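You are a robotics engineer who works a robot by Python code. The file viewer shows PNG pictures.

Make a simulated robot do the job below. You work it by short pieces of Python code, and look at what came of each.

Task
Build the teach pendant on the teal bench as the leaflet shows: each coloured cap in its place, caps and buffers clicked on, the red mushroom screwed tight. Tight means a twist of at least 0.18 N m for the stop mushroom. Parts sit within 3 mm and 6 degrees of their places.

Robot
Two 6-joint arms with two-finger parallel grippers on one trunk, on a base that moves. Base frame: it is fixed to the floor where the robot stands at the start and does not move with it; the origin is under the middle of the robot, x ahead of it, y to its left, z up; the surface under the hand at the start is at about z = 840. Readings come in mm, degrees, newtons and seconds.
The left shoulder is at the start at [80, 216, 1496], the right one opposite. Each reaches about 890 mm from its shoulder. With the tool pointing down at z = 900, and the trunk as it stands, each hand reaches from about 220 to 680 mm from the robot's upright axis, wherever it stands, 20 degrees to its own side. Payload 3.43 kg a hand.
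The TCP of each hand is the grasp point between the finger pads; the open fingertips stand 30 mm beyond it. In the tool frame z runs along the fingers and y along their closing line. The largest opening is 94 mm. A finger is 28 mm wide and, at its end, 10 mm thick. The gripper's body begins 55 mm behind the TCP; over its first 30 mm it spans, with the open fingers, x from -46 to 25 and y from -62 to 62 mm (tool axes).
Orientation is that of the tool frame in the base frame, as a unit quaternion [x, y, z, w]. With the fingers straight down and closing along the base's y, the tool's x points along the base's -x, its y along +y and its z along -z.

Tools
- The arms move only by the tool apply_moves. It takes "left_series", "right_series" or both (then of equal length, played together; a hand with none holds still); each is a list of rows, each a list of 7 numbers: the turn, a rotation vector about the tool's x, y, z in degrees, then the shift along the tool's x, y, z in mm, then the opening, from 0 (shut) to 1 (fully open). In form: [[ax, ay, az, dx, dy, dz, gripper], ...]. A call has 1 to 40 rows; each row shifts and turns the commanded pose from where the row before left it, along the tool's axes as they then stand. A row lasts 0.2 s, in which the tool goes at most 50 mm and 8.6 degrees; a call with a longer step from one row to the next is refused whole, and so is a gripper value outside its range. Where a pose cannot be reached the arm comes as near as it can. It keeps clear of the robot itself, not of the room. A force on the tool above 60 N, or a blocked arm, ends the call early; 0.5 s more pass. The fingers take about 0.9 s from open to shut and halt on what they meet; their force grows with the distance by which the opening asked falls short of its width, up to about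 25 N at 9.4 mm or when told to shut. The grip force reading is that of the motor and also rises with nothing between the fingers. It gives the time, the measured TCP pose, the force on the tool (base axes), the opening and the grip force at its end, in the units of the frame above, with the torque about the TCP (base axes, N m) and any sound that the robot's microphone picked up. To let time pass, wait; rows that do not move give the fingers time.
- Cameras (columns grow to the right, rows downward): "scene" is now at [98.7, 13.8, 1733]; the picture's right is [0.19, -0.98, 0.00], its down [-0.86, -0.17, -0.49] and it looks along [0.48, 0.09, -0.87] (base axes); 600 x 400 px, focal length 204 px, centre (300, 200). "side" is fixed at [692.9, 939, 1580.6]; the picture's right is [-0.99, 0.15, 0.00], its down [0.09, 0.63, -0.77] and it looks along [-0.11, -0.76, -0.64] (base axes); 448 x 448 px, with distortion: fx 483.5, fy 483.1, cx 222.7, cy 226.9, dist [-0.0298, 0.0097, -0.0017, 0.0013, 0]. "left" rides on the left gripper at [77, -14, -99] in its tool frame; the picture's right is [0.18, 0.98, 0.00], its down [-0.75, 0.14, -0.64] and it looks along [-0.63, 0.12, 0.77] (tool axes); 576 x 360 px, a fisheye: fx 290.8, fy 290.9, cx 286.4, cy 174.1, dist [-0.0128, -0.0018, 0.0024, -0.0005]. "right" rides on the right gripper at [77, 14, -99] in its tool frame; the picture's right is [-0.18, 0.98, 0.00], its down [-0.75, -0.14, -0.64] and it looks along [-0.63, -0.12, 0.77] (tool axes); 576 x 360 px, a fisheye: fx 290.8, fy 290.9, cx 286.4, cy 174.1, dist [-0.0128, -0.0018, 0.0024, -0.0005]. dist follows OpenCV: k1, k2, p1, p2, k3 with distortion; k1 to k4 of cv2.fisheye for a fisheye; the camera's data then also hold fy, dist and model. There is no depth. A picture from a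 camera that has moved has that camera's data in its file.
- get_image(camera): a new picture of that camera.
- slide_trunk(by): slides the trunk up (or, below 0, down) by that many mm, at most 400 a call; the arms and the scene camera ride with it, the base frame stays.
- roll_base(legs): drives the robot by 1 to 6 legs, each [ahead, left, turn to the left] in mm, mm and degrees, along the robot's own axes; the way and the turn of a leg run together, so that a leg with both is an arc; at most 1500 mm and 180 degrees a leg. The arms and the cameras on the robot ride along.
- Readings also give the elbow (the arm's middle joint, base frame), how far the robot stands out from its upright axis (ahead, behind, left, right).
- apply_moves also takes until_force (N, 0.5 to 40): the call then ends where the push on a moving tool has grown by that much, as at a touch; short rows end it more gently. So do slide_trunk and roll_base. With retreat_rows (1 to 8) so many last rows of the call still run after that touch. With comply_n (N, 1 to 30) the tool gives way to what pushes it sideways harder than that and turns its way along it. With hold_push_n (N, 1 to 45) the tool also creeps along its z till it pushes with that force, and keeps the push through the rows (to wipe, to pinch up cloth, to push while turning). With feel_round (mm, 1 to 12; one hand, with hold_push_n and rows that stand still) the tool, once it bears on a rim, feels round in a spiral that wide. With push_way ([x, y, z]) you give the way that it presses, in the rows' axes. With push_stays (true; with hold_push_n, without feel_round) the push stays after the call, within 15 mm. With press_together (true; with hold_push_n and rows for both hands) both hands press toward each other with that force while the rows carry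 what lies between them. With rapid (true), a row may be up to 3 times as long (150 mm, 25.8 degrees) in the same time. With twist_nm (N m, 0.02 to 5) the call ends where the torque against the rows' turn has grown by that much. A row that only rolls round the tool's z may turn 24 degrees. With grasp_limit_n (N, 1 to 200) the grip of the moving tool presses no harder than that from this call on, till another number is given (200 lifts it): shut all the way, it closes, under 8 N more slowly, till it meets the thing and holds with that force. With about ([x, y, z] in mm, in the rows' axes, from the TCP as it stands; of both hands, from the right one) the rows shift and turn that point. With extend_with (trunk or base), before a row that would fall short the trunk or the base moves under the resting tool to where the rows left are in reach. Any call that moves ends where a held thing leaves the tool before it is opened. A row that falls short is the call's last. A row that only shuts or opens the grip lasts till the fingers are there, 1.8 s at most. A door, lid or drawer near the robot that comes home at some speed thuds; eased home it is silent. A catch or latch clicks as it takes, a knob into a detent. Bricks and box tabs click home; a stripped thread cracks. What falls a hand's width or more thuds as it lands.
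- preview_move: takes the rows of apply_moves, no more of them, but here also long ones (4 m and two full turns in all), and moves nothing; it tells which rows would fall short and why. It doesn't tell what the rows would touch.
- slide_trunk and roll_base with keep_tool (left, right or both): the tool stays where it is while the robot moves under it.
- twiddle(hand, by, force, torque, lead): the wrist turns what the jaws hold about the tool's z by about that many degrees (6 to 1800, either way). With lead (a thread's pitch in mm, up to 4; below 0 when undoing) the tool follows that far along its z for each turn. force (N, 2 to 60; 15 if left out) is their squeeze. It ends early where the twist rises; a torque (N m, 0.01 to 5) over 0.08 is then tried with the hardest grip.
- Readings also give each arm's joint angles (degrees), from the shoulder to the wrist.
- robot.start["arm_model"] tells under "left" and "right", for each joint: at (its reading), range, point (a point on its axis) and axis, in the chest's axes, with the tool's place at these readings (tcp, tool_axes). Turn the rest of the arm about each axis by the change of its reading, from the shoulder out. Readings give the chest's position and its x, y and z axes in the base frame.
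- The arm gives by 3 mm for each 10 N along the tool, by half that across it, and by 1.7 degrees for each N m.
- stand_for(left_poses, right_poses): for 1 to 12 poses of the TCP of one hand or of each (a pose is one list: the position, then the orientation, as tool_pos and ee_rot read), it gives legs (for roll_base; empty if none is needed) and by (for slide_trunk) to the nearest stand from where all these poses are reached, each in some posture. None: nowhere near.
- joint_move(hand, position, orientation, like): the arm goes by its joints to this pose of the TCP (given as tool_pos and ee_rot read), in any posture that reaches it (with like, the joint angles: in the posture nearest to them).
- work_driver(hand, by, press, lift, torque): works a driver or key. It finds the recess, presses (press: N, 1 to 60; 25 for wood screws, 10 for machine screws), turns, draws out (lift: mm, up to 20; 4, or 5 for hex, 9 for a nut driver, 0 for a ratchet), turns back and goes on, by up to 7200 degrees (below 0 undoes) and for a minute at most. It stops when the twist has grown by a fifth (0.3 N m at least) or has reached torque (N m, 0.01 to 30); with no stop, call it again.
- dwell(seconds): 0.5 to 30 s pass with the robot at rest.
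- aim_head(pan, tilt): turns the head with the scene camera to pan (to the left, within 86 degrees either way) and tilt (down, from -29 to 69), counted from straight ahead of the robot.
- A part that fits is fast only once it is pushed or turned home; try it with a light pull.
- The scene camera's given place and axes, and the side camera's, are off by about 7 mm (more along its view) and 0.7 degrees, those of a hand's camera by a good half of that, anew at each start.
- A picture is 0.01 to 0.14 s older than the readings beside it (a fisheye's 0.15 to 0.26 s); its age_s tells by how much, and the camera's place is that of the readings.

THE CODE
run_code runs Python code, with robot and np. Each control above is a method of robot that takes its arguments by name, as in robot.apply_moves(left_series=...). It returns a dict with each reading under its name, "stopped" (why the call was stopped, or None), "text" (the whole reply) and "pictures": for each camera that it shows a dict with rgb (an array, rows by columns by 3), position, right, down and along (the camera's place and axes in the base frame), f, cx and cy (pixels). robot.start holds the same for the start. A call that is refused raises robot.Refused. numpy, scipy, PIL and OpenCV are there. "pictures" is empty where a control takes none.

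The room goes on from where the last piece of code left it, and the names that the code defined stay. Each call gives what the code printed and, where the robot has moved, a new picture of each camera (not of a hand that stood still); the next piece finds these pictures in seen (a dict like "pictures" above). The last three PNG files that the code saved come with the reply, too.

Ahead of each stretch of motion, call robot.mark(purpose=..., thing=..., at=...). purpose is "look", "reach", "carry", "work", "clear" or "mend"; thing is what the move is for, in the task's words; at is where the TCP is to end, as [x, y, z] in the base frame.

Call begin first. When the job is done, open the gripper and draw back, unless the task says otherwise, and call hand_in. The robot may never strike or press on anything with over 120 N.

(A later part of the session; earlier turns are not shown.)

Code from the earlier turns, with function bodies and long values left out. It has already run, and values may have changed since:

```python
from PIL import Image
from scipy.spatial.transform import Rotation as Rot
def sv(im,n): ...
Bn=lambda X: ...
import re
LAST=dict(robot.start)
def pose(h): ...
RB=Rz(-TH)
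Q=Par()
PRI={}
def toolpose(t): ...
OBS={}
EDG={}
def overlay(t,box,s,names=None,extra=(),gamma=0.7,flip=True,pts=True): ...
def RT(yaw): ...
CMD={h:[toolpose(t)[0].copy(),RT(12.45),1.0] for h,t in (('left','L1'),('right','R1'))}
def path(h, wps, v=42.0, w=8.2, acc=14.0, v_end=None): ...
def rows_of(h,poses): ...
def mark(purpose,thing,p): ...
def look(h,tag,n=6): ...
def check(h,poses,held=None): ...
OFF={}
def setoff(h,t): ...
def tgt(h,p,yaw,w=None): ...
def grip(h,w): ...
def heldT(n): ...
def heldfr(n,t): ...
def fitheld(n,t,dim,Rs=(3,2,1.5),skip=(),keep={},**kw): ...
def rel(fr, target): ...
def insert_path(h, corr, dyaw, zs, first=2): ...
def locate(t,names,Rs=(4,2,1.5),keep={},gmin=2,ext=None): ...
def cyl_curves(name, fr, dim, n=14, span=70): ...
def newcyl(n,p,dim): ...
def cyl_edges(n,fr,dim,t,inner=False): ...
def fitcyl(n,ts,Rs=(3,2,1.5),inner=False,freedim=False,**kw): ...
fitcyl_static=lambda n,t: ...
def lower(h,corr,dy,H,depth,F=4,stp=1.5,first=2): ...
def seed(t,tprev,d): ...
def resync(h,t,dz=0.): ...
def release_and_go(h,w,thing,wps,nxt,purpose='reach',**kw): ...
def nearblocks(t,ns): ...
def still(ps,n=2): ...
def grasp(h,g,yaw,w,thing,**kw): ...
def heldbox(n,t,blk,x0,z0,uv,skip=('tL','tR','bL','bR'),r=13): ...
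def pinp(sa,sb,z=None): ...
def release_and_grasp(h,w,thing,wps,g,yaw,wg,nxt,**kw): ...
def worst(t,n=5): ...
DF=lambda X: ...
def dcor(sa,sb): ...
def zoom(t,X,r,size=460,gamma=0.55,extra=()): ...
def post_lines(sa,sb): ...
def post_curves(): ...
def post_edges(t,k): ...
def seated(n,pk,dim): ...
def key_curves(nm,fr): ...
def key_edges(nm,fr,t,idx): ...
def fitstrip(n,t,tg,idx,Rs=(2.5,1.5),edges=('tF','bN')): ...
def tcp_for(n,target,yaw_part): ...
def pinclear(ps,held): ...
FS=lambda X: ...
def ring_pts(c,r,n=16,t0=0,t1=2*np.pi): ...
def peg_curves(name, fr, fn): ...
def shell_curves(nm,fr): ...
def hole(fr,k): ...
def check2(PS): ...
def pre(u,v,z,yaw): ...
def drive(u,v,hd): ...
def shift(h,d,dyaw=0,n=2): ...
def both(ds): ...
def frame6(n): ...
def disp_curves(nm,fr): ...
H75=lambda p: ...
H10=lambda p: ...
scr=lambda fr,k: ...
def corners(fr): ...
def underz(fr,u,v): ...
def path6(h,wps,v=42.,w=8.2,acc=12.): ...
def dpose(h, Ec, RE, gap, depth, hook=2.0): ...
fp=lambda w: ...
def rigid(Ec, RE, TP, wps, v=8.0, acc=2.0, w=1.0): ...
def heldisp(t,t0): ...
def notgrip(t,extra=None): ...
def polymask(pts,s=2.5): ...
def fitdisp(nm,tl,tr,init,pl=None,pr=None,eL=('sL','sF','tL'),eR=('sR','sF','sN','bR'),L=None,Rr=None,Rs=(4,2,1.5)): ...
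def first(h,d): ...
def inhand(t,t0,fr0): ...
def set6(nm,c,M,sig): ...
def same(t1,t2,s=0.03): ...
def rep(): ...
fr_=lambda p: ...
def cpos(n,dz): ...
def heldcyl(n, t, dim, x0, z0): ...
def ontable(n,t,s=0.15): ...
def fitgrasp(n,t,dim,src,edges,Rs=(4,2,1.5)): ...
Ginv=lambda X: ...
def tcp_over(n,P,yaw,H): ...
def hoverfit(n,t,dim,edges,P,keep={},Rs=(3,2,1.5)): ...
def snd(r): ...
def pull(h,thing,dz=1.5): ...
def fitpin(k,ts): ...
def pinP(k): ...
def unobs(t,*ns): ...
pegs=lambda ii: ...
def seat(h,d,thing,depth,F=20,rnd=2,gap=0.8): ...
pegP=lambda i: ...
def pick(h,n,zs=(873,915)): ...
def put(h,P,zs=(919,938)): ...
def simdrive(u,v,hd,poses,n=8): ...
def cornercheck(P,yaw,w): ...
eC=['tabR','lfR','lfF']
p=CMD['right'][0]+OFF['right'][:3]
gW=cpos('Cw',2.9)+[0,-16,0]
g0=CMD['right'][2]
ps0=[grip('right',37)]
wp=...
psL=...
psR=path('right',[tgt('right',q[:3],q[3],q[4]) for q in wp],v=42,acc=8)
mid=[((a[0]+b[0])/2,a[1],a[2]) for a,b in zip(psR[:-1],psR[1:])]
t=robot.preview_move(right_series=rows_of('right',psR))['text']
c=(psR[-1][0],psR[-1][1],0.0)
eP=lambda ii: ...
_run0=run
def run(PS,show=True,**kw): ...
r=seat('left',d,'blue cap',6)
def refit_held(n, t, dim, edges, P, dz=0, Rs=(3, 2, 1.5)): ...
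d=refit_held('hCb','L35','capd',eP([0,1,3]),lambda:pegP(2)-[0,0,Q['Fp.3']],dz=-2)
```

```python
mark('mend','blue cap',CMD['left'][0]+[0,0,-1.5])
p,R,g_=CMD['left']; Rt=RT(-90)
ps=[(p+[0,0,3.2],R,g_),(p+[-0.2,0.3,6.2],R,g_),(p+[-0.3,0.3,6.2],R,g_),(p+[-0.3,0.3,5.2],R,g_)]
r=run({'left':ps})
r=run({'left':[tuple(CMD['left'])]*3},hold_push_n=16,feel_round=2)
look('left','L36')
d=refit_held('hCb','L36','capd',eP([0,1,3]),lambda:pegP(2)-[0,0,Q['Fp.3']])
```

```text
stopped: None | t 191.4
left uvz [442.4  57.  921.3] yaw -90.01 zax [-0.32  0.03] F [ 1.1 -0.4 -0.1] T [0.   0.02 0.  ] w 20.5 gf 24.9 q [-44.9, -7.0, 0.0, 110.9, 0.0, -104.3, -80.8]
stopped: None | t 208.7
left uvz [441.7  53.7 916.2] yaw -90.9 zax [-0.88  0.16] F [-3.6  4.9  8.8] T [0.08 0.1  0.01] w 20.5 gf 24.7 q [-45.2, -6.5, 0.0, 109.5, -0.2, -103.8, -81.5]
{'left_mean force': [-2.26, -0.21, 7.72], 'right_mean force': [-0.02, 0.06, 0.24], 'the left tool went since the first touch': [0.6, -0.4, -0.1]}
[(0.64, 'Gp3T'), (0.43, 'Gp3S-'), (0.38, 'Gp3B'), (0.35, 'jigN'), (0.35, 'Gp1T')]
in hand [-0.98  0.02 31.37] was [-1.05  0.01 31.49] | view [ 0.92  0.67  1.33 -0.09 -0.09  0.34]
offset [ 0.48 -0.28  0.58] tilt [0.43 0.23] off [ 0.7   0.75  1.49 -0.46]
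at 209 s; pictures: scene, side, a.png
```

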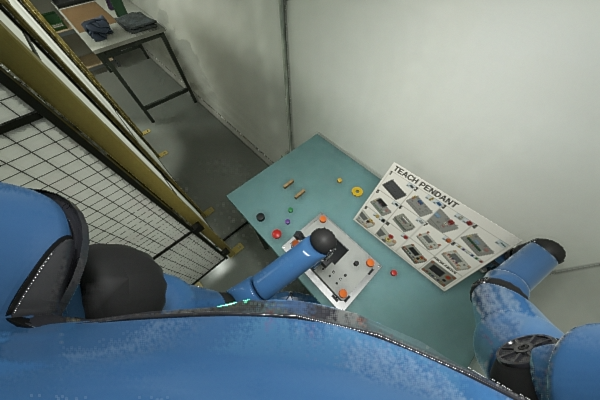

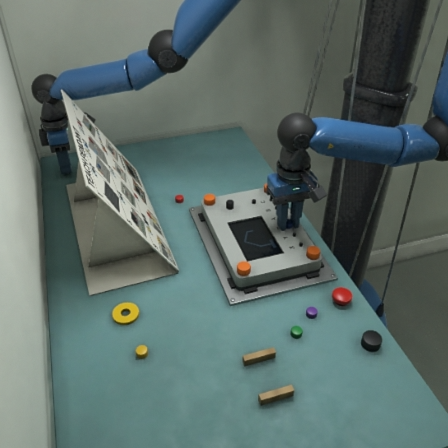

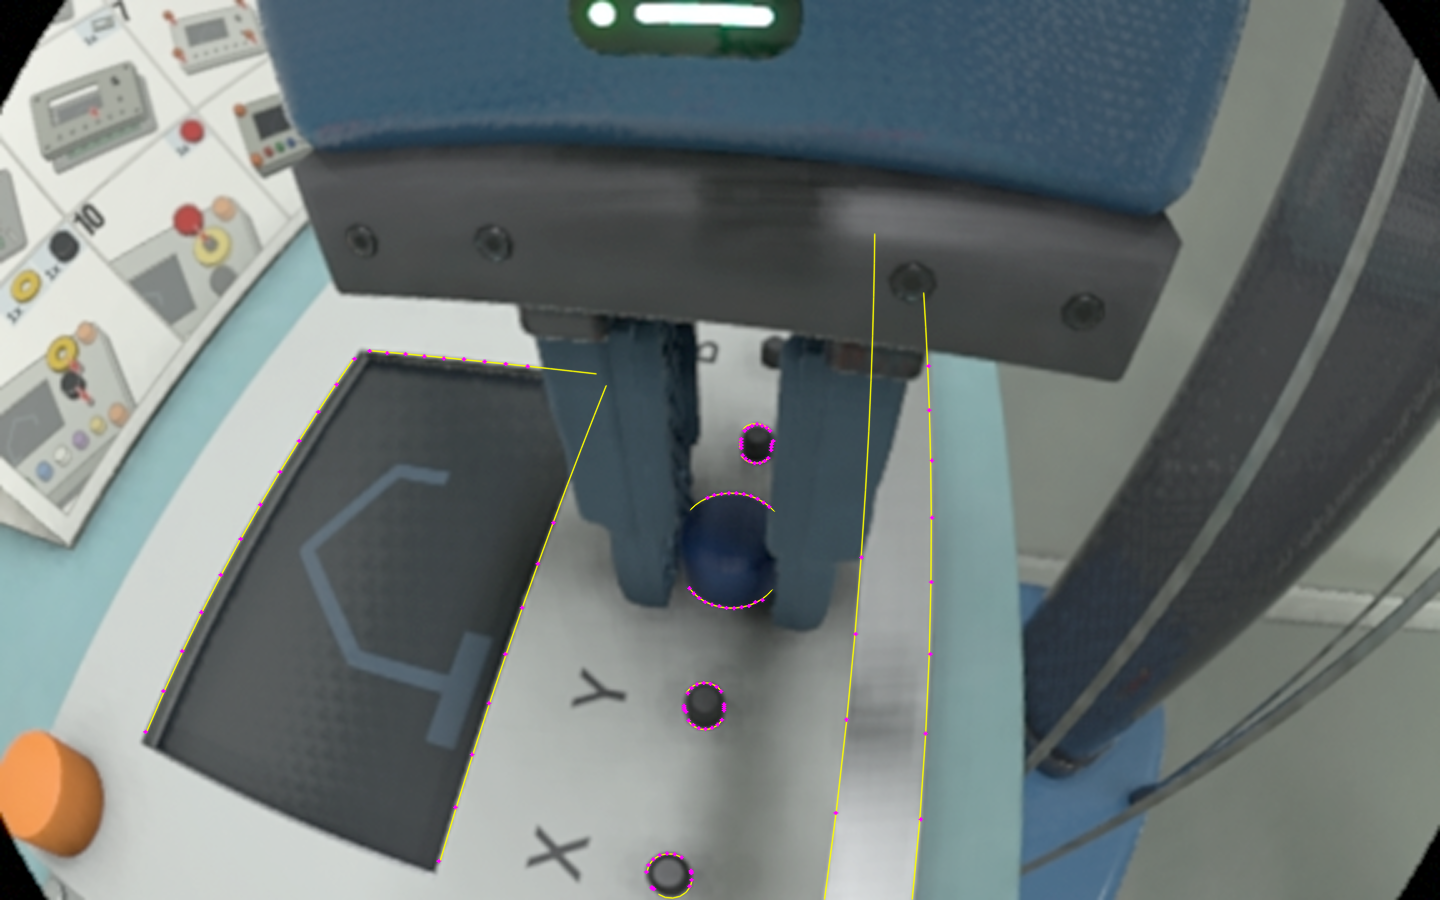

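```python
p,R,g_=CMD['left']; R=RB@pose('left')[1]; CMD['left'][1]=R
mark('work','blue cap',p-[0,0,1])
q=(p+[-0.5,0.7,0],R,g_)
r=run({'left':[q]*5},hold_push_n=17)
look('left','L37')
d=refit_held('hCb','L37','capd',eP([0,1,3]),lambda:pegP(2)-[0,0,Q['Fp.3']])
```

```text
stopped: None | t 209.9
left uvz [441.8  55.4 916.1] yaw -90.09 zax [-0.16  0.01] F [-6.1  4.9 16.7] T [ 0.05 -0.01 -0.04] w 20.5 gf 25.3 q [-45.0, -6.9, 0.0, 109.6, 0.0, -103.0, -80.7]
{'left_mean force': [-6.49, 3.96, 15.46], 'right_mean force': [-0.13, -0.04, -0.06], 'heard': 'snap'}
[(0.66, 'Gp3S-'), (0.51, 'Gp3T'), (0.48, 'Gp1T'), (0.43, 'Gp3B'), (0.35, 'Gp3S+')]
in hand [-0.98  0.02 31.37] was [-0.98  0.02 31.37] | view [-0.13 -0.55  0.53 -0.07  0.01  0.03]
offset [ 0.01 -0.26 -0.45] tilt [-0.16  0.39] off [-0.19 -0.85  0.55  0.86]
at 210 s; pictures: scene, side, a.png
```

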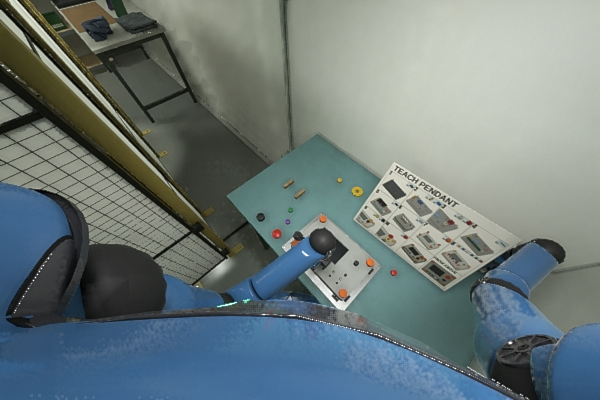

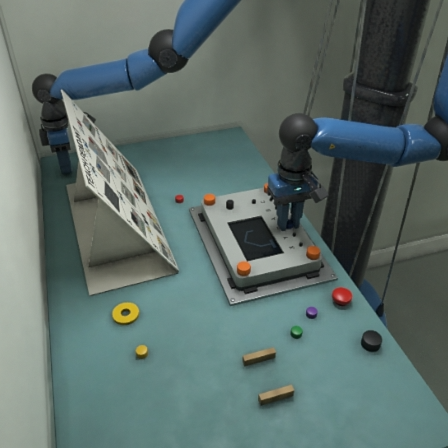

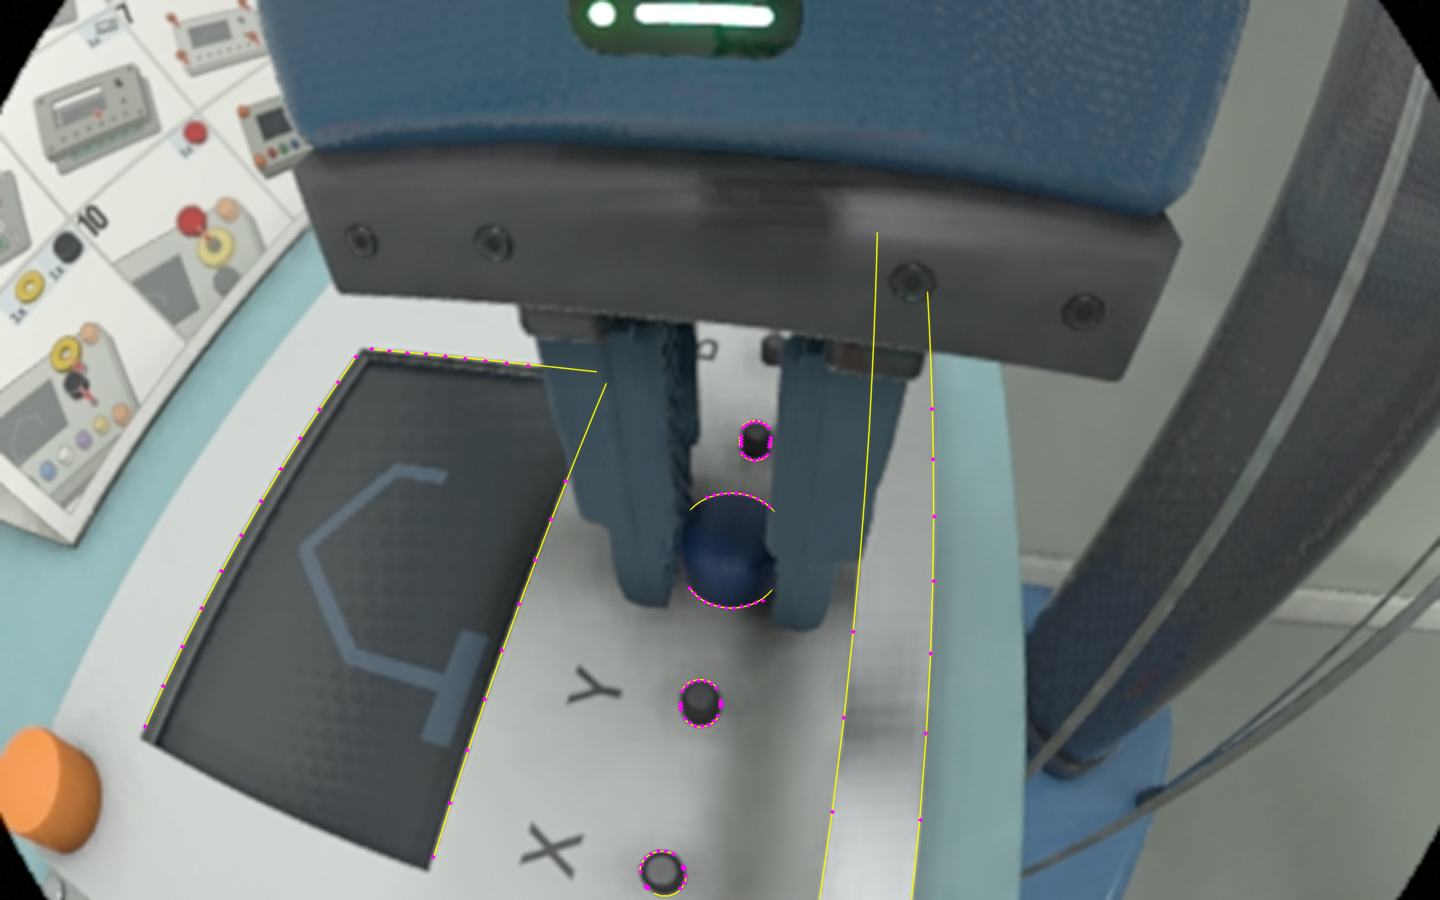

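```python
def step(h,dz,dxy=(0,0),n=2):
    r=run({h:still(shift(h,[dxy[0],dxy[1],dz],0,1),n)},show=False); F=Bn(r[h+'_contact_force']); M=Bn(r[h+'_mean force']) if h+'_mean force' in r else None
    print('step',dz,'F',F.round(1),'mean',None if M is None else M.round(1),r.get('heard'),r['stopped']); return F,M,r
mark('work','blue cap',CMD['left'][0]+[0,0,1])
F,M,r=step('left',0.8,n=3)
```

```text
step 0.8 F [-6.9  5.2 14. ] mean [-6.1  5.  14.3] None None
at 211 s; pictures: scene, side
```

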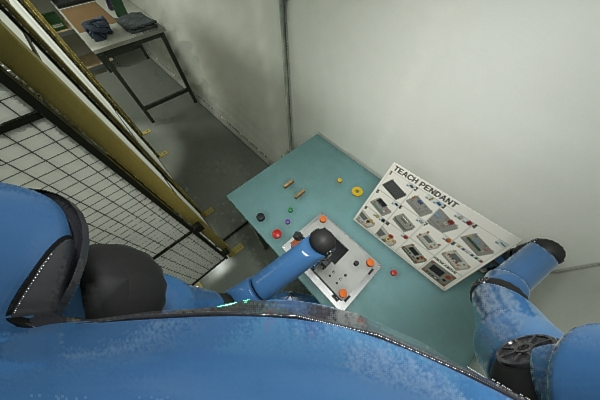

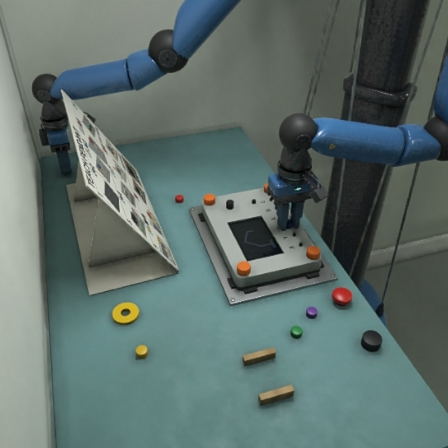

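```python
F,M,r=step('left',5.2,(-0.9,0.75),n=3)
if not r.get('heard') and M[2]>-3:
    F,M,r=step('left',max(0.3,(M[2]+3.5)/3.0),np.array(M[:2])*0.15,n=3)
```

```text
step 5.2 F [-1.7 -0.2  0.5] mean [-1.3  0.4  0.4] None None
step 1.31 F [-0.   0.5 -1.4] mean [-0.4  0.2 -2.1] None None
at 213 s; pictures: scene, side
```

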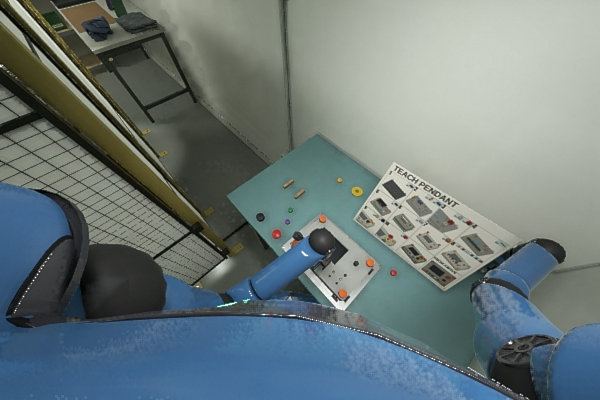

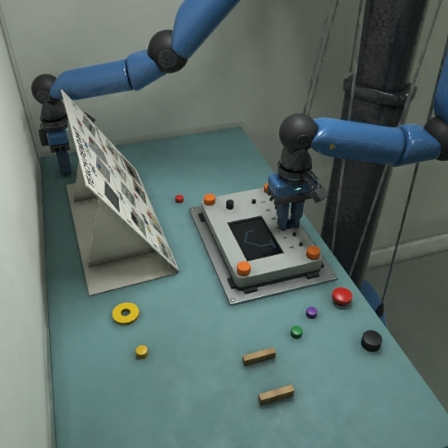

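```python
F,M,r=step('left',0.6,n=3)
if not r.get('heard') and M[2]>-4.5: F,M,r=step('left',0.6,n=3)
```

```text
step 0.6 F [ 0.1  0.6 -6.1] mean [ 0.9  0.6 -5.7] None None
at 214 s; pictures: scene, side
```

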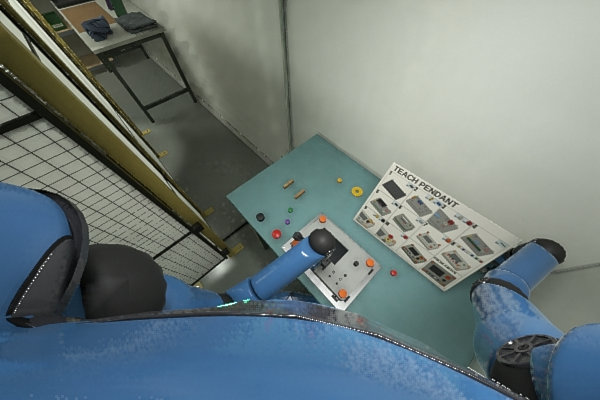

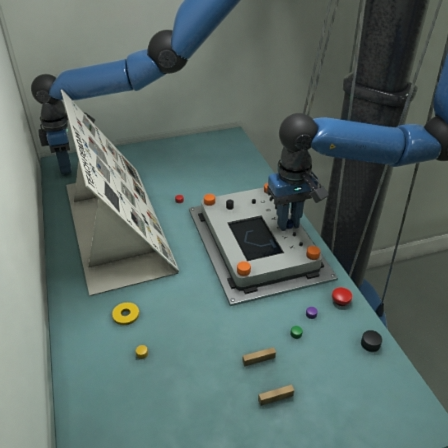

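```python
look('left','L38'); locate('L38',eP([0,1,3]),Rs=(2,1.5)); print(toolpose('L38')[0].round(2),setoff('left','L38').round(2),np.degrees(Rot.from_matrix(toolpose('L38')[1]@CMD['left'][1].T).as_rotvec()).round(2))
# the commanded pose stands about 1.8 mm above the hand while it pulls
CMD['left'][0]=toolpose('L38')[0]+[0,0,1.8]; CMD['left'][1]=toolpose('L38')[1].copy(); OFF['left']=np.zeros(4)
p=CMD['left'][0]; gN=pinP('NL')()+[0,0,-7.1+33.0]
def release_grasp2(h,w,thing,wps,g,yaw,wg,nxt,purpose='reach',up=22,**kw):
    p0=CMD[h][0].copy(); g0=CMD[h][2]; ps0=[grip(h,w)]; CMD[h][2]=w/94
    ps=path(h,list(wps)+[tgt(h,g+np.array([0,0,up]),yaw,wg),tgt(h,g,yaw,wg)],**kw); CMD[h][2]=g0
    ck=check(h,ps); print(len(ps),ck); print(np.array([p for p,R,g_ in ps]).round(0).tolist()); assert min(ck['leaf'],ck['wallR'],ck['other'])>5
    t=robot.preview_move(**{h+'_series':rows_of(h,ps)})['text']; assert 'short' not in t,t
    mark('clear',thing,p0); r=run({h:ps0},show=False); print('heard',r.get('heard'))
    mark(purpose,nxt,g); c=(ps[-1][0],ps[-1][1],0.0); return run({h:ps+[c,c]})
r=release_grasp2('left',31,'blue cap',[(p[0],p[1],p[2]+13,-90,32),(p[0]-2,p[1]+28,938,-90,37),(432,142,939,-90,41)],gN,-90,41,'orange buffer',up=14,v=30,acc=8)
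```

```text
[441.65  54.76 916.95] [ 0.94 -1.49 -7.06  0.92] [-0.36 -0.63  0.92]
8 {'leaf': 243, 'wallR': 519, 'wallF': 481, 'other': 323, 'tipz': 889, 'arm': 39}
[[442.0, 55.0, 926.0], [441.0, 61.0, 935.0], [440.0, 82.0, 938.0], [436.0, 108.0, 939.0], [433.0, 134.0, 939.0], [431.0, 154.0, 937.0], [431.0, 159.0, 926.0], [431.0, 159.0, 919.0]]
heard None
stopped: None | t 217.8
left uvz [429.9 159.3 918.1] yaw -89.93 zax [-0.24  0.1 ] F [-3.4  0.6  0. ] T [-0.02  0.07 -0.01] w 26.6 gf 25.1 q [-25.3, -8.5, 0.0, 111.6, -0.1, -103.4, -100.3]
{'left_mean force': [-2.86, -0.34, 0.41], 'right_mean force': [0.24, -0.1, 0.3]}
at 218 s; pictures: scene, left, side
```

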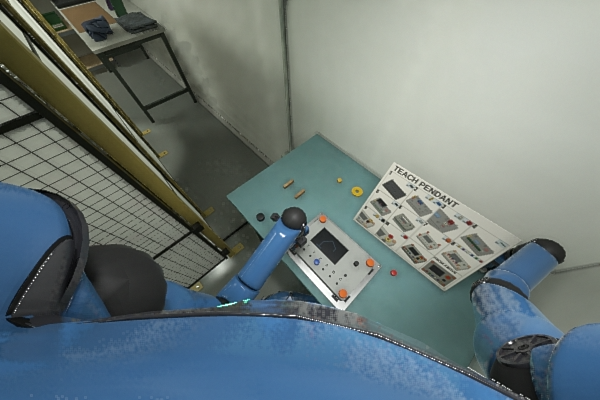

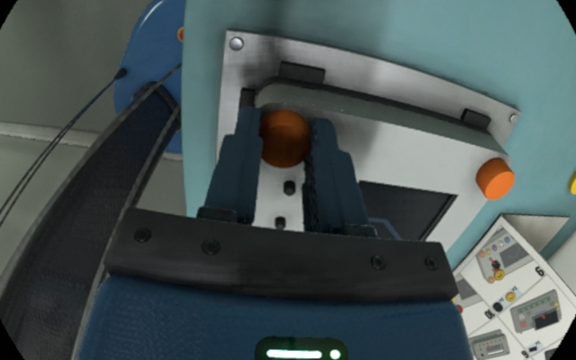

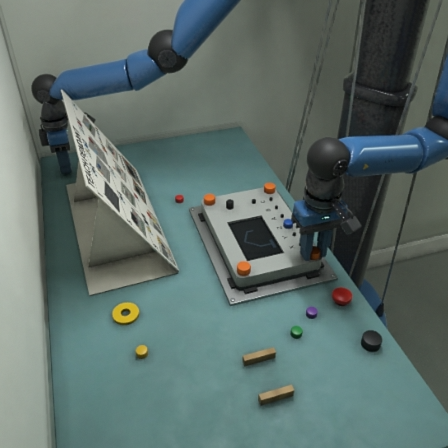

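```python
def pulltest(h,thing,F0=None,goal=5.2):
    F0=Bn(LAST[h+'_mean force']) if F0 is None else F0
    mark('work',thing,CMD[h][0]+[0,0,2]); M=F0; tot=0
    for i in range(3):
        dz=float(np.clip((M[2]+goal)/2.9,0.5,8)); tot+=dz
        F,M,r=step(h,dz,np.clip(np.array(M[:2])*0.12,-1,1) if i==0 else (0,0),n=3)
        if r.get('heard'): return False
        if M[2]<-4.4: return True
    return None
print(pulltest('left','orange buffer'))
```

```text
step 1.9344827586206899 F [-2.   2.2 -4.1] mean [-2.5  1.7 -4.5] None None
True
at 219 s; pictures: scene, side
```

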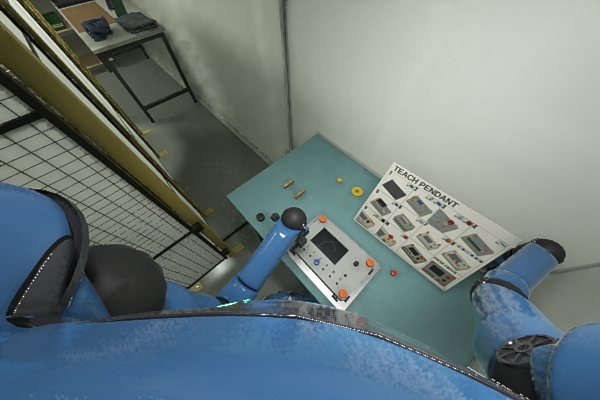

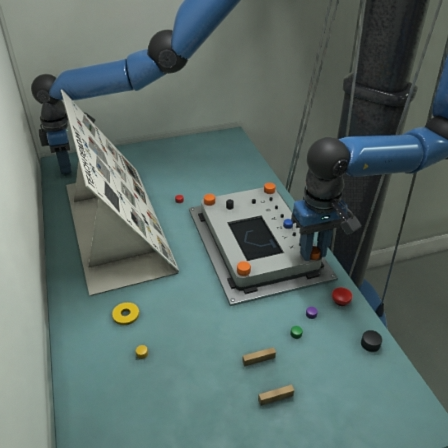

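```python
p=CMD['left'][0].copy(); gN=pinP('FL')()+[0,0,-7.1+33.0]; OFF['left']=np.array([0.3,0,0,0.])
r=release_grasp2('left',37,'orange buffer',[(p[0],p[1],p[2]+13,-90,38),(p[0]+30,p[1],939,-88,40),(565,159.5,939,-82,41)],gN,-80,41,'orange buffer',up=14,v=36,acc=9)
print(pulltest('left','orange buffer'))
```

```text
9 {'leaf': 119, 'wallR': 573, 'wallF': 332, 'other': 392, 'tipz': 889, 'arm': 39}
[[431.0, 160.0, 928.0], [440.0, 160.0, 937.0], [462.0, 160.0, 939.0], [493.0, 160.0, 939.0], [524.0, 160.0, 939.0], [554.0, 160.0, 939.0], [577.0, 159.0, 937.0], [584.0, 159.0, 926.0], [584.0, 159.0, 919.0]]
heard None
stopped: None | t 223.0
left uvz [584.3 157.  918.1] yaw -79.96 zax [0.16 0.16] F [ 1.  -0.9  0.6] T [-0.04 -0.   -0.01] w 27.0 gf 25.3 q [-29.0, 15.2, 0.0, 83.8, -0.2, -98.8, -86.7]
{'left_mean force': [0.44, 0.85, 0.0], 'right_mean force': [-0.04, -0.14, 0.63]}
step 1.793103448275862 F [-0.9 -0.3 -2. ] mean [ 0.1  0.4 -1.6] None None
step 1.2482758620689656 F [-1.3 -0.3 -4.3] mean [-0.5 -0.4 -4.6] None None
True
at 225 s; pictures: scene, left, side
```

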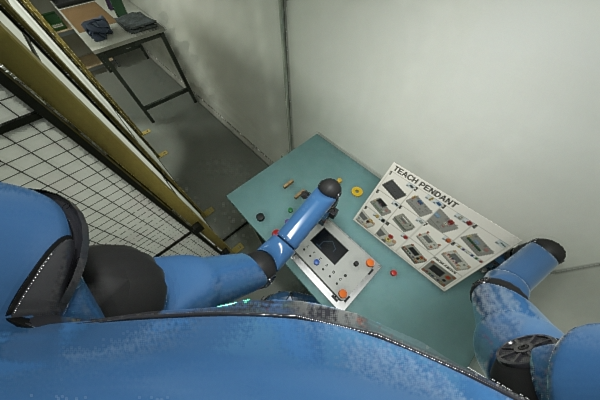

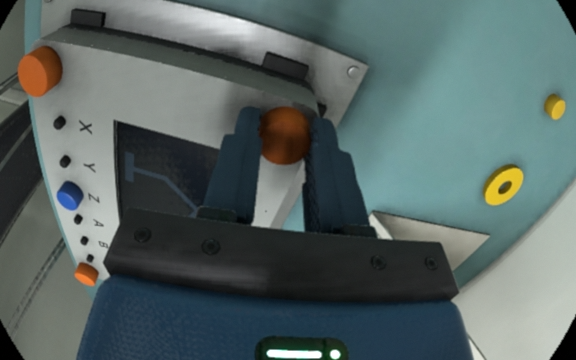

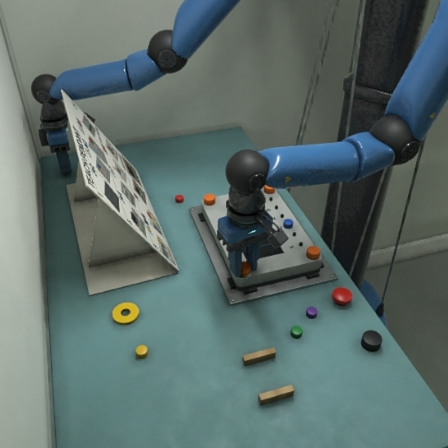

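```python
look('left','L39'); eL39=['jigL','GoL','GbL','GwL','GwN','CycT','CycB','RgcT','RgcB']+pegs([0,1]); locate('L39',eL39,Rs=(3,2,1.5)); worst('L39'); print(setoff('left','L39').round(2))
OFF['left'][2]+=2.6
def sync(h,t,dz=0.): p,R=toolpose(t); CMD[h][0]=p+[0,0,dz]; CMD[h][1]=R.copy(); OFF[h]=np.zeros(4)
sync('right','R43')
hvW=tcp_over('hCw',pegP(3),90,4.5); print(hvW)
wp=[(896,-410,892,0),(835,-426,899,0),(770,-430,905,0),(713,-412,915,1),(693,-315,929,9),(664,-205,939,24),(570,-130,944,46),(485,-62,944,68),(hvW[0]+8,hvW[1]-17,hvW[2]+6,86),(*hvW,90)]
psR=path('right',wp,v=44,acc=9); mid=[((a[0]+b[0])/2,a[1],a[2]) for a,b in zip(psR[:-1],psR[1:])]
p=CMD['left'][0]+OFF['left'][:3]; gG=cpos('Cg',3.2); g0=CMD['left'][2]; ps0=[grip('left',37)]; CMD['left'][2]=37/94
psL=path('left',[tgt('left',p+[0,0,13],-80,37),tgt('left',p+[-10,32,19],-80,37),tgt('left',[538,283,920],-80,37),tgt('left',gG+[0,0,20],-80,37),tgt('left',gG,-80,37)],v=36,acc=8); CMD['left'][2]=g0
c=(psL[-1][0],psL[-1][1],0.0); PS={'left':psL+[c],'right':still(psR)}
print(len(psL),len(psR),check2(PS),check('right',psR+mid),check('left',psL))
print(np.array([p_ for p_,R,g_ in psR]).round(0).tolist()); print(np.array([p_ for p_,R,g_ in psL]).round(0).tolist())
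print(robot.preview_move(**{h+'_series':rows_of(h,v+[v[-1]]*(len(PS['right'])-len(v))) for h,v in PS.items()})['text'][:300])
```

```text
[(0.46, 'GbL'), (0.45, 'Gp1T'), (0.4, 'Gp0T'), (0.38, 'GwL'), (0.26, 'Gp0S+')]
[ 0.14 -1.06 -2.58  0.01]
[441.53507056  22.95347351 932.73325591]
10 22 111 {'leaf': 17, 'wallR': 20, 'wallF': 32, 'other': 35, 'tipz': 853, 'arm': 27} {'leaf': 123, 'wallR': 591, 'wallF': 332, 'other': 389, 'tipz': 843, 'arm': 59}
[[905.0, -404.0, 883.0], [893.0, -411.0, 893.0], [868.0, -420.0, 896.0], [833.0, -426.0, 899.0], [790.0, -430.0, 903.0], [747.0, -427.0, 908.0], [710.0, -408.0, 916.0], [701.0, -366.0, 923.0], [695.0, -323.0, 928.0], [686.0, -281.0, 933.0], [676.0, -238.0, 936.0], [660.0, -198.0, 940.0], [628.0, -169.0, 942.0], [592.0, -145.0, 944.0], [557.0, -120.0, 944.0], [523.0, -96.0, 944.0], [493.0, -71.0, 944.0], [473.0, -43.0, 944.0], [460.0, -18.0, 942.0], [451.0, 2.0, 939.0], [445.0, 16.0, 936.0], [442.0, 23.0, 933.0]]
[[584.0, 159.0, 929.0], [582.0, 166.0, 938.0], [576.0, 187.0, 941.0], [566.0, 214.0, 939.0], [554.0, 243.0, 934.0], [543.0, 272.0, 925.0], [534.0, 295.0, 912.0], [530.0, 306.0, 894.0], [530.0, 306.0, 880.0], [530.0, 306.0, 873.0]]
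every row is in reach
at 225 s; pictures: scene, side
```

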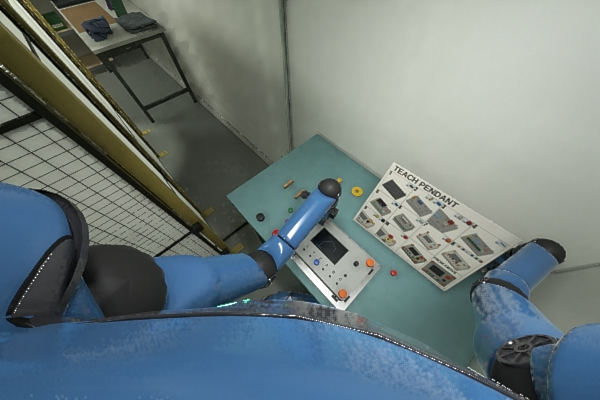

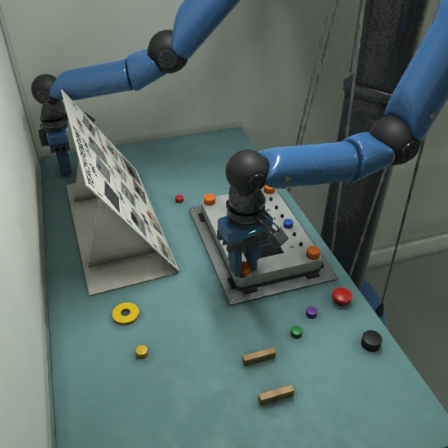

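```python
mark('clear','orange buffer',p); r=run({'left':ps0},show=False); print(r.get('heard'))
mark('carry','white cap',hvW-[0,0,10])
r=run(PS)
look('left','L40'); look('right','R44')
fitgrasp('hCg','L40','capd','Cg',['jigL','GoL','GbL','CpcT','CpcB','CycT','CycB','RgcT','RgcB']); Image.open('a.png').save('b.png')
eR=lambda ii:['GoN','GwN','GwF','GwL','jigN','GkT','GkB']+pegs(ii)
d=hoverfit('hCw','R44','capd',eR([4,5]),lambda:pegP(3))
```

```text
None
stopped: None | t 230.9
left uvz [529.9 306.2 872.6] yaw -80.12 zax [-0.41  0.24] F [-0.2 -0.4 -0.1] T [-0.03  0.02 -0.01] w 21.0 gf 24.7 q [-8.6, 14.1, 0.0, 77.0, -0.3, -91.3, -107.1]
right uvz [442.5  22.4 931. ] yaw 89.83 zax [-0.03 -0.32] F [-1.4 -1.2  0.3] T [-0.03 -0.01  0.  ] w 20.7 gf 25.1 q [-43.2, -12.5, 0.0, 117.7, 0.0, -105.4, -11.0]
{'left_mean force': [0.28, 0.41, 0.18], 'right_mean force': [-0.21, -0.05, -0.18]}
hCg.0=-1.80(0.18) hCg.1=-0.07(0.13) hCg.2=33.11(0.26) hCg.3=0.00(0.00) hCg.4=0.30(0.26) hCg.5=-0.17(0.26)
[(0.51, 'hCgL40cB'), (0.31, 'CycT'), (0.28, 'CpcT'), (0.17, 'hCgL40cT'), (0.13, 'CpcB')]
tool [529.95 306.53 872.78] [ 0.29 -0.18 -0.31 -0.02  0.05  0.01] off [ 0.41  0.35 -0.09 -0.02]
[(0.83, 'GkB'), (0.55, 'jigN'), (0.46, 'GkT'), (0.38, 'hCwR44cT'), (0.28, 'Gp4S+')]
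in hand [ 3.15 -0.06 36.55] was [ 3.15 -0.08 36.6 ] | view [-0.23 -0.91  0.92 -0.05  0.07  0.09]
offset [ 0.07 -1.43  4.41] tilt [0.42 0.57] off [ 0.15 -1.21 -0.16 -0.08]
at 231 s; pictures: scene, right, left, side, b.png, a.png
```

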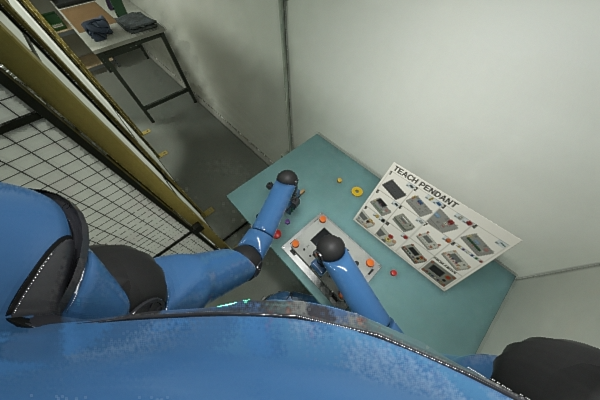

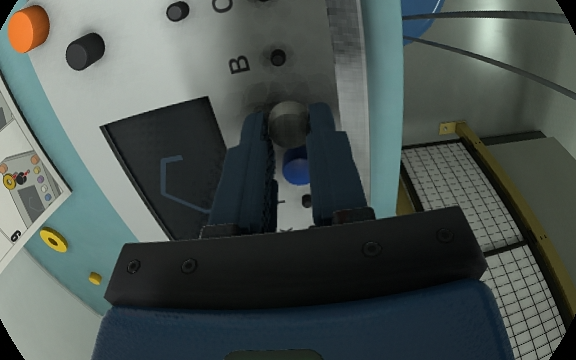

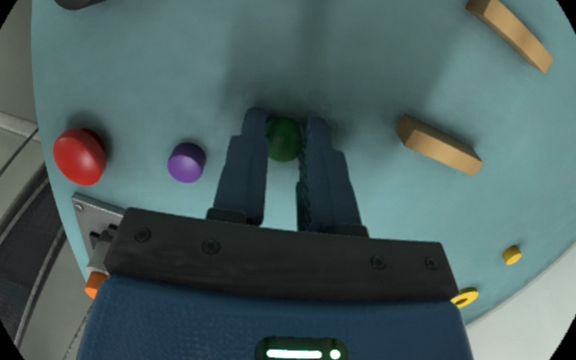

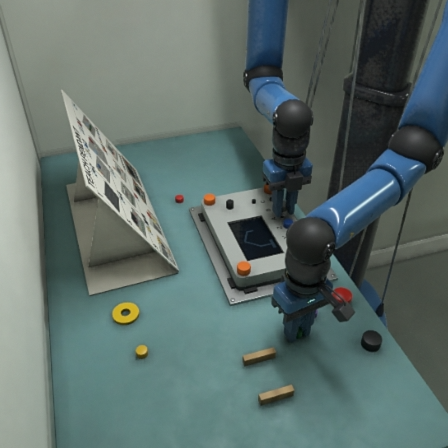

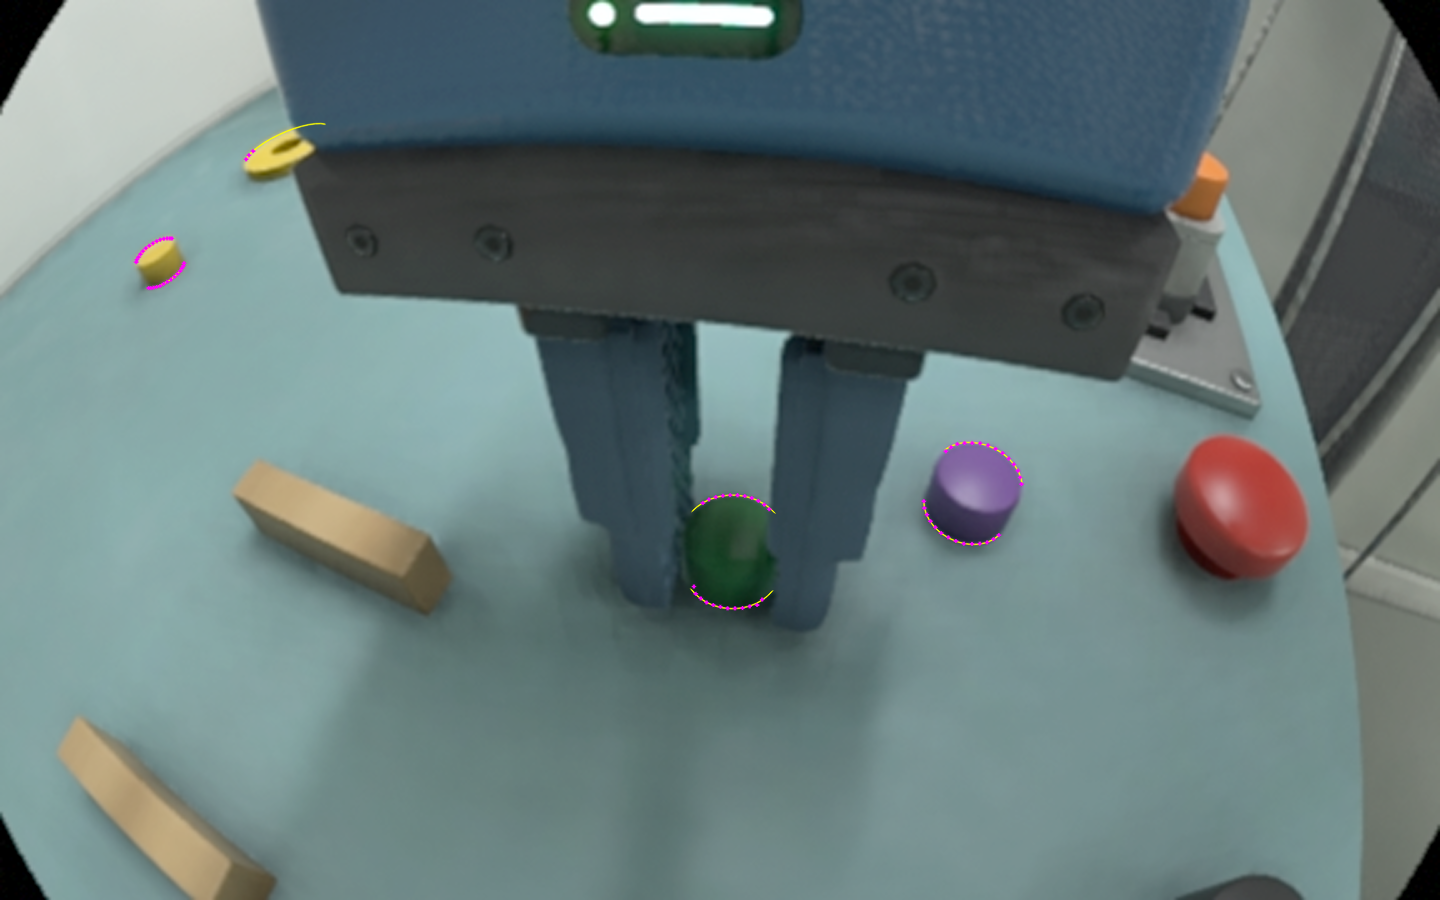

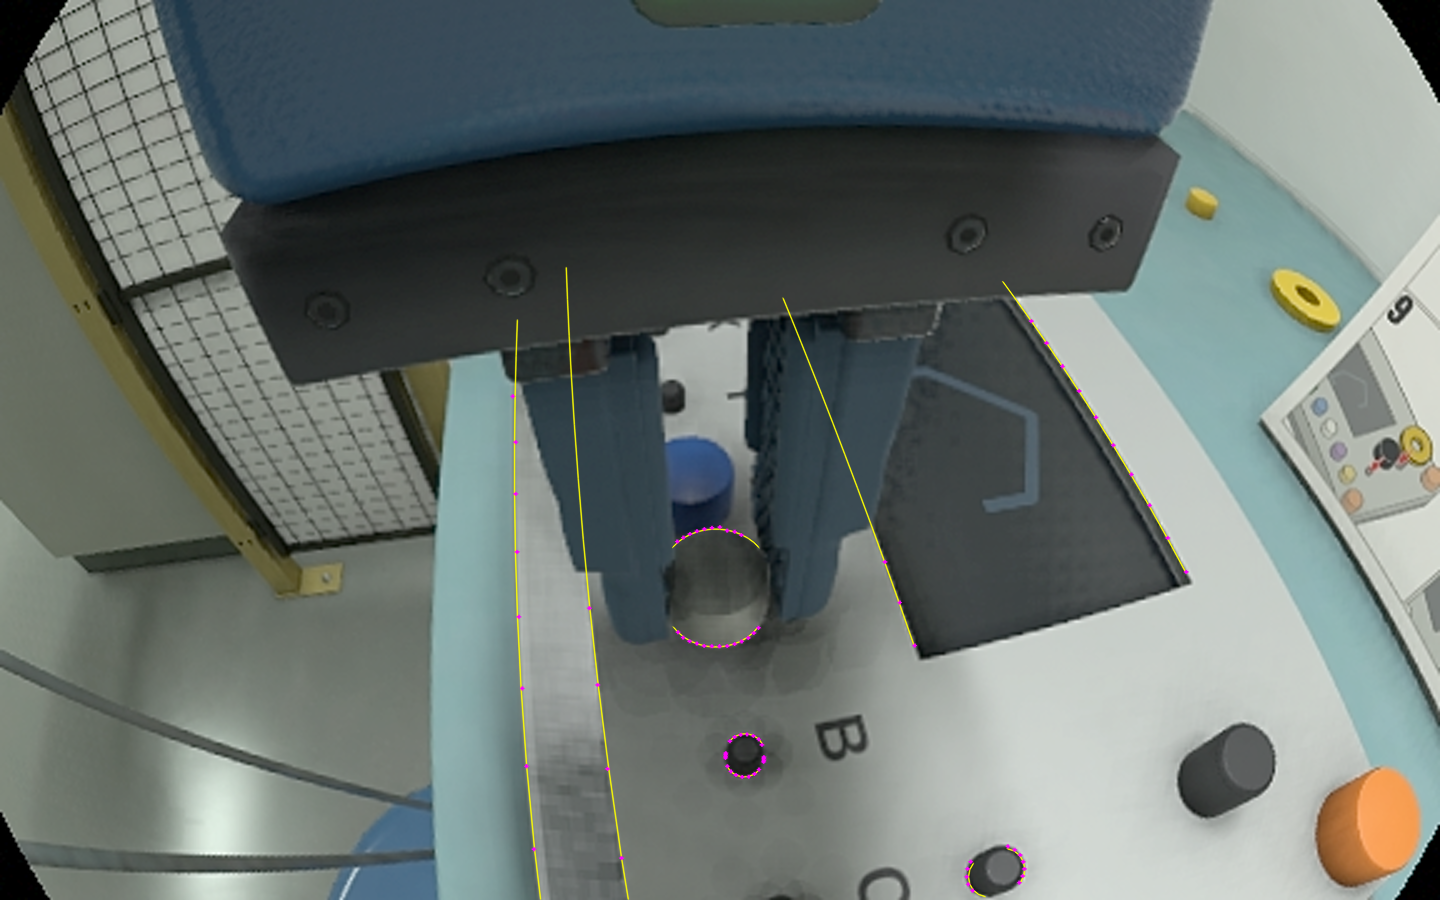

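```python
eR=lambda ii:['GoN','GwN','GwF','GwR','jigN','GkT','GkB','GsT','GsB','GsS+','GsS-']+pegs(ii)
d=hoverfit('hCw','R44','capd',eR([4]),lambda:pegP(3),Rs=(2,1.5))
def seton(h,d,thing,depth,F=4):
    H=d[2]; zs=[H*0.35,H*0.7,H]+list(np.arange(H+1.5,H+depth+3.1,1.5))
    ps=insert_path(h,[-d[0],-d[1]],0,zs,first=2); end=CMD[h][0]+OFF[h][:3]-[d[0],d[1],d[2]+depth]
    mark('carry',thing,end); r=run({h:ps},until_force=F); m=re.search(r'row (\d+)',r['stopped'] or '')
    if m: i=int(m.group(1))-1; print('stopped at commanded %.1f past the rim'%(zs[i]-H))
    return r
r=seton('right',d,'white cap',6)
look('right','R45'); d=hoverfit('hCw','R45','capd',eR([4]),lambda:pegP(3)-[0,0,Q['Fp.3']])
```

```text
[(0.97, 'GkB'), (0.59, 'jigN'), (0.44, 'GkT'), (0.38, 'hCwR44cT'), (0.32, 'GsB')]
in hand [ 3.15 -0.06 36.55] was [ 3.15 -0.06 36.55] | view [-0.15 -0.93  0.78 -0.01  0.1   0.02]
offset [ 0.12 -1.42  4.26] tilt [0.46 0.53] off [ 0.23 -1.23 -0.3  -0.15]
stopped: stopped in row 9 (right hand): the force on the tool changed by as much as was asked; the commanded pose now lies on the row's line, as far along as the tool got | t 233.2
right uvz [441.2  23.5 923.6] yaw 89.83 zax [ 0.06 -0.25] F [0.8 0.3 2.1] T [-0.   -0.01  0.  ] w 20.7 gf 25.1 q [-43.3, -12.5, 0.0, 116.1, 0.0, -103.9, -10.8]
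stopped at commanded 9.0 past the rim
[(1.06, 'GkB'), (0.57, 'Gp4T'), (0.55, 'GkT'), (0.4, 'jigN'), (0.37, 'hCwR45cT')]
in hand [ 3.16 -0.09 36.51] was [ 3.15 -0.06 36.55] | view [ 0.27 -0.87 -0.37 -0.01  0.17  0.01]
offset [-0.32 -0.16  1.3 ] tilt [0.46 0.46] off [ 0.06 -0.55 -0.12 -0.21]
at 233 s; pictures: scene, right, side, a.png
```

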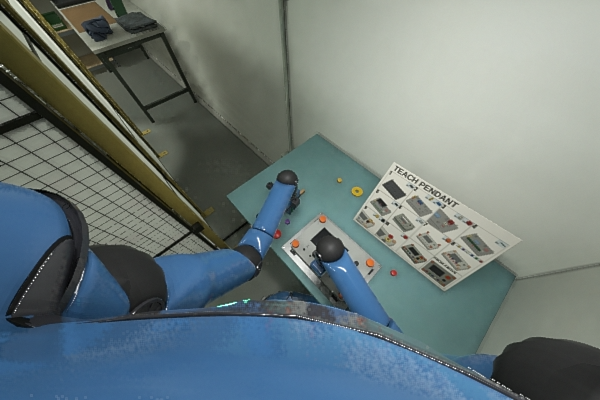

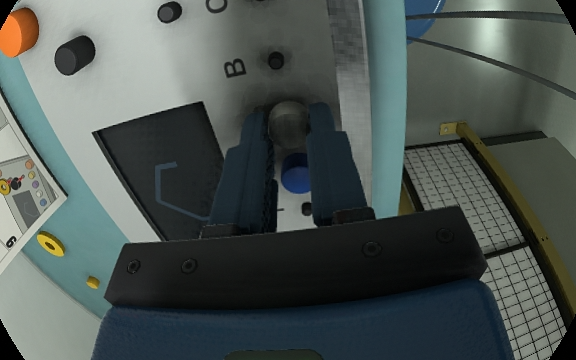

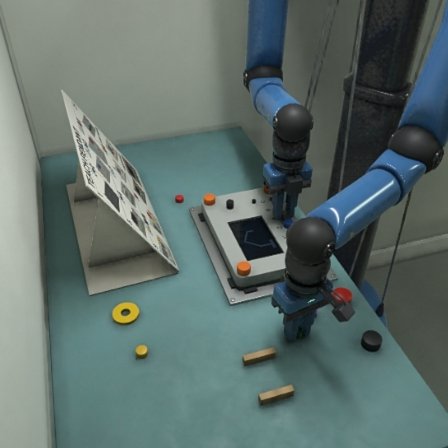

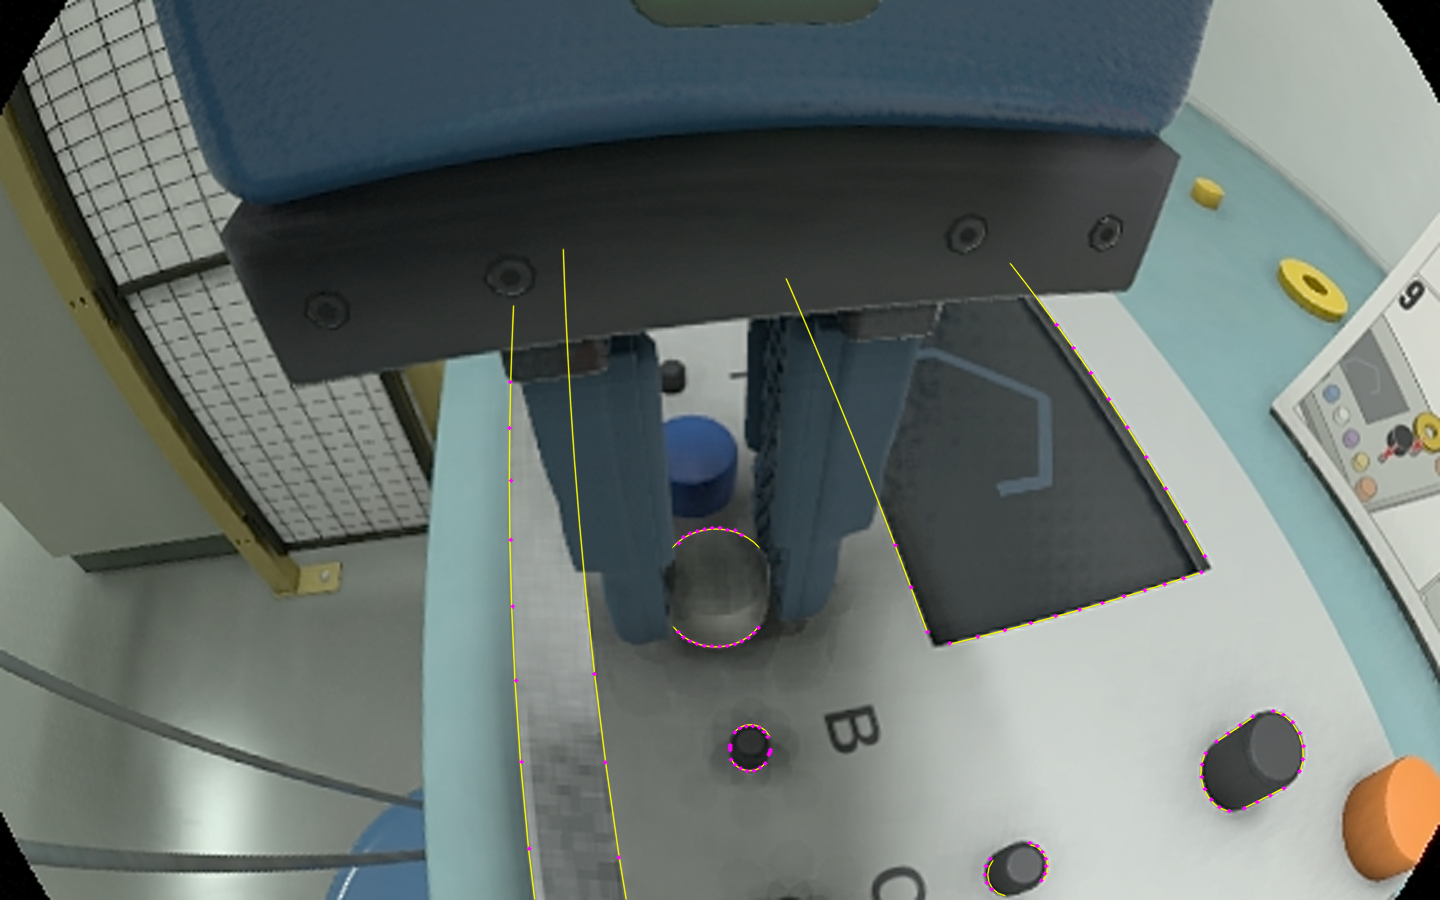

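```python
def press(h,thing,F=17,n=4):
    mark('work',thing,CMD[h][0]-[0,0,1]); r=run({h:[tuple(CMD[h])]*n},hold_push_n=F); return r
r=press('right','white cap')
if r.get('heard')=='snap': print(pulltest('right','white cap',Bn(r['right_contact_force'])))
look('right','R46'); d=refit_held('hCw','R46','capd',eR([4]),lambda:pegP(3)-[0,0,Q['Fp.3']])
```

```text
stopped: None | t 234.2
right uvz [441.4  25.1 919.4] yaw 89.74 zax [0. 0.] F [ 1.1 -2.1 14. ] T [-0.13 -0.03  0.04] w 20.7 gf 25.0 q [-43.1, -12.6, 0.0, 115.8, 0.1, -103.1, -11.0]
{'left_mean force': [0.24, -0.15, 0.43], 'right_mean force': [0.99, -1.46, 11.93], 'heard': 'snap'}
step 6.620689655172414 F [ 0.8 -0.7 -4.9] mean [ 0.   0.4 -4.2] None None
step 0.5 F [ 0.6  0.4 -5.7] mean [ 0.2  0.1 -5.3] None None
True
[(0.92, 'GkB'), (0.65, 'jigN'), (0.63, 'GkT'), (0.6, 'hCwR46cT'), (0.49, 'Gp4T')]
in hand [ 3.24 -0.27 35.63] was [ 3.16 -0.09 36.51] | view [ 0.71 -1.23  0.22 -0.08  0.09  0.07]
offset [ 0.26  0.03 -0.38] tilt [0.61 0.04] off [ 0.2  -1.88 -5.57 -0.17]
at 236 s; pictures: scene, side, a.png
```

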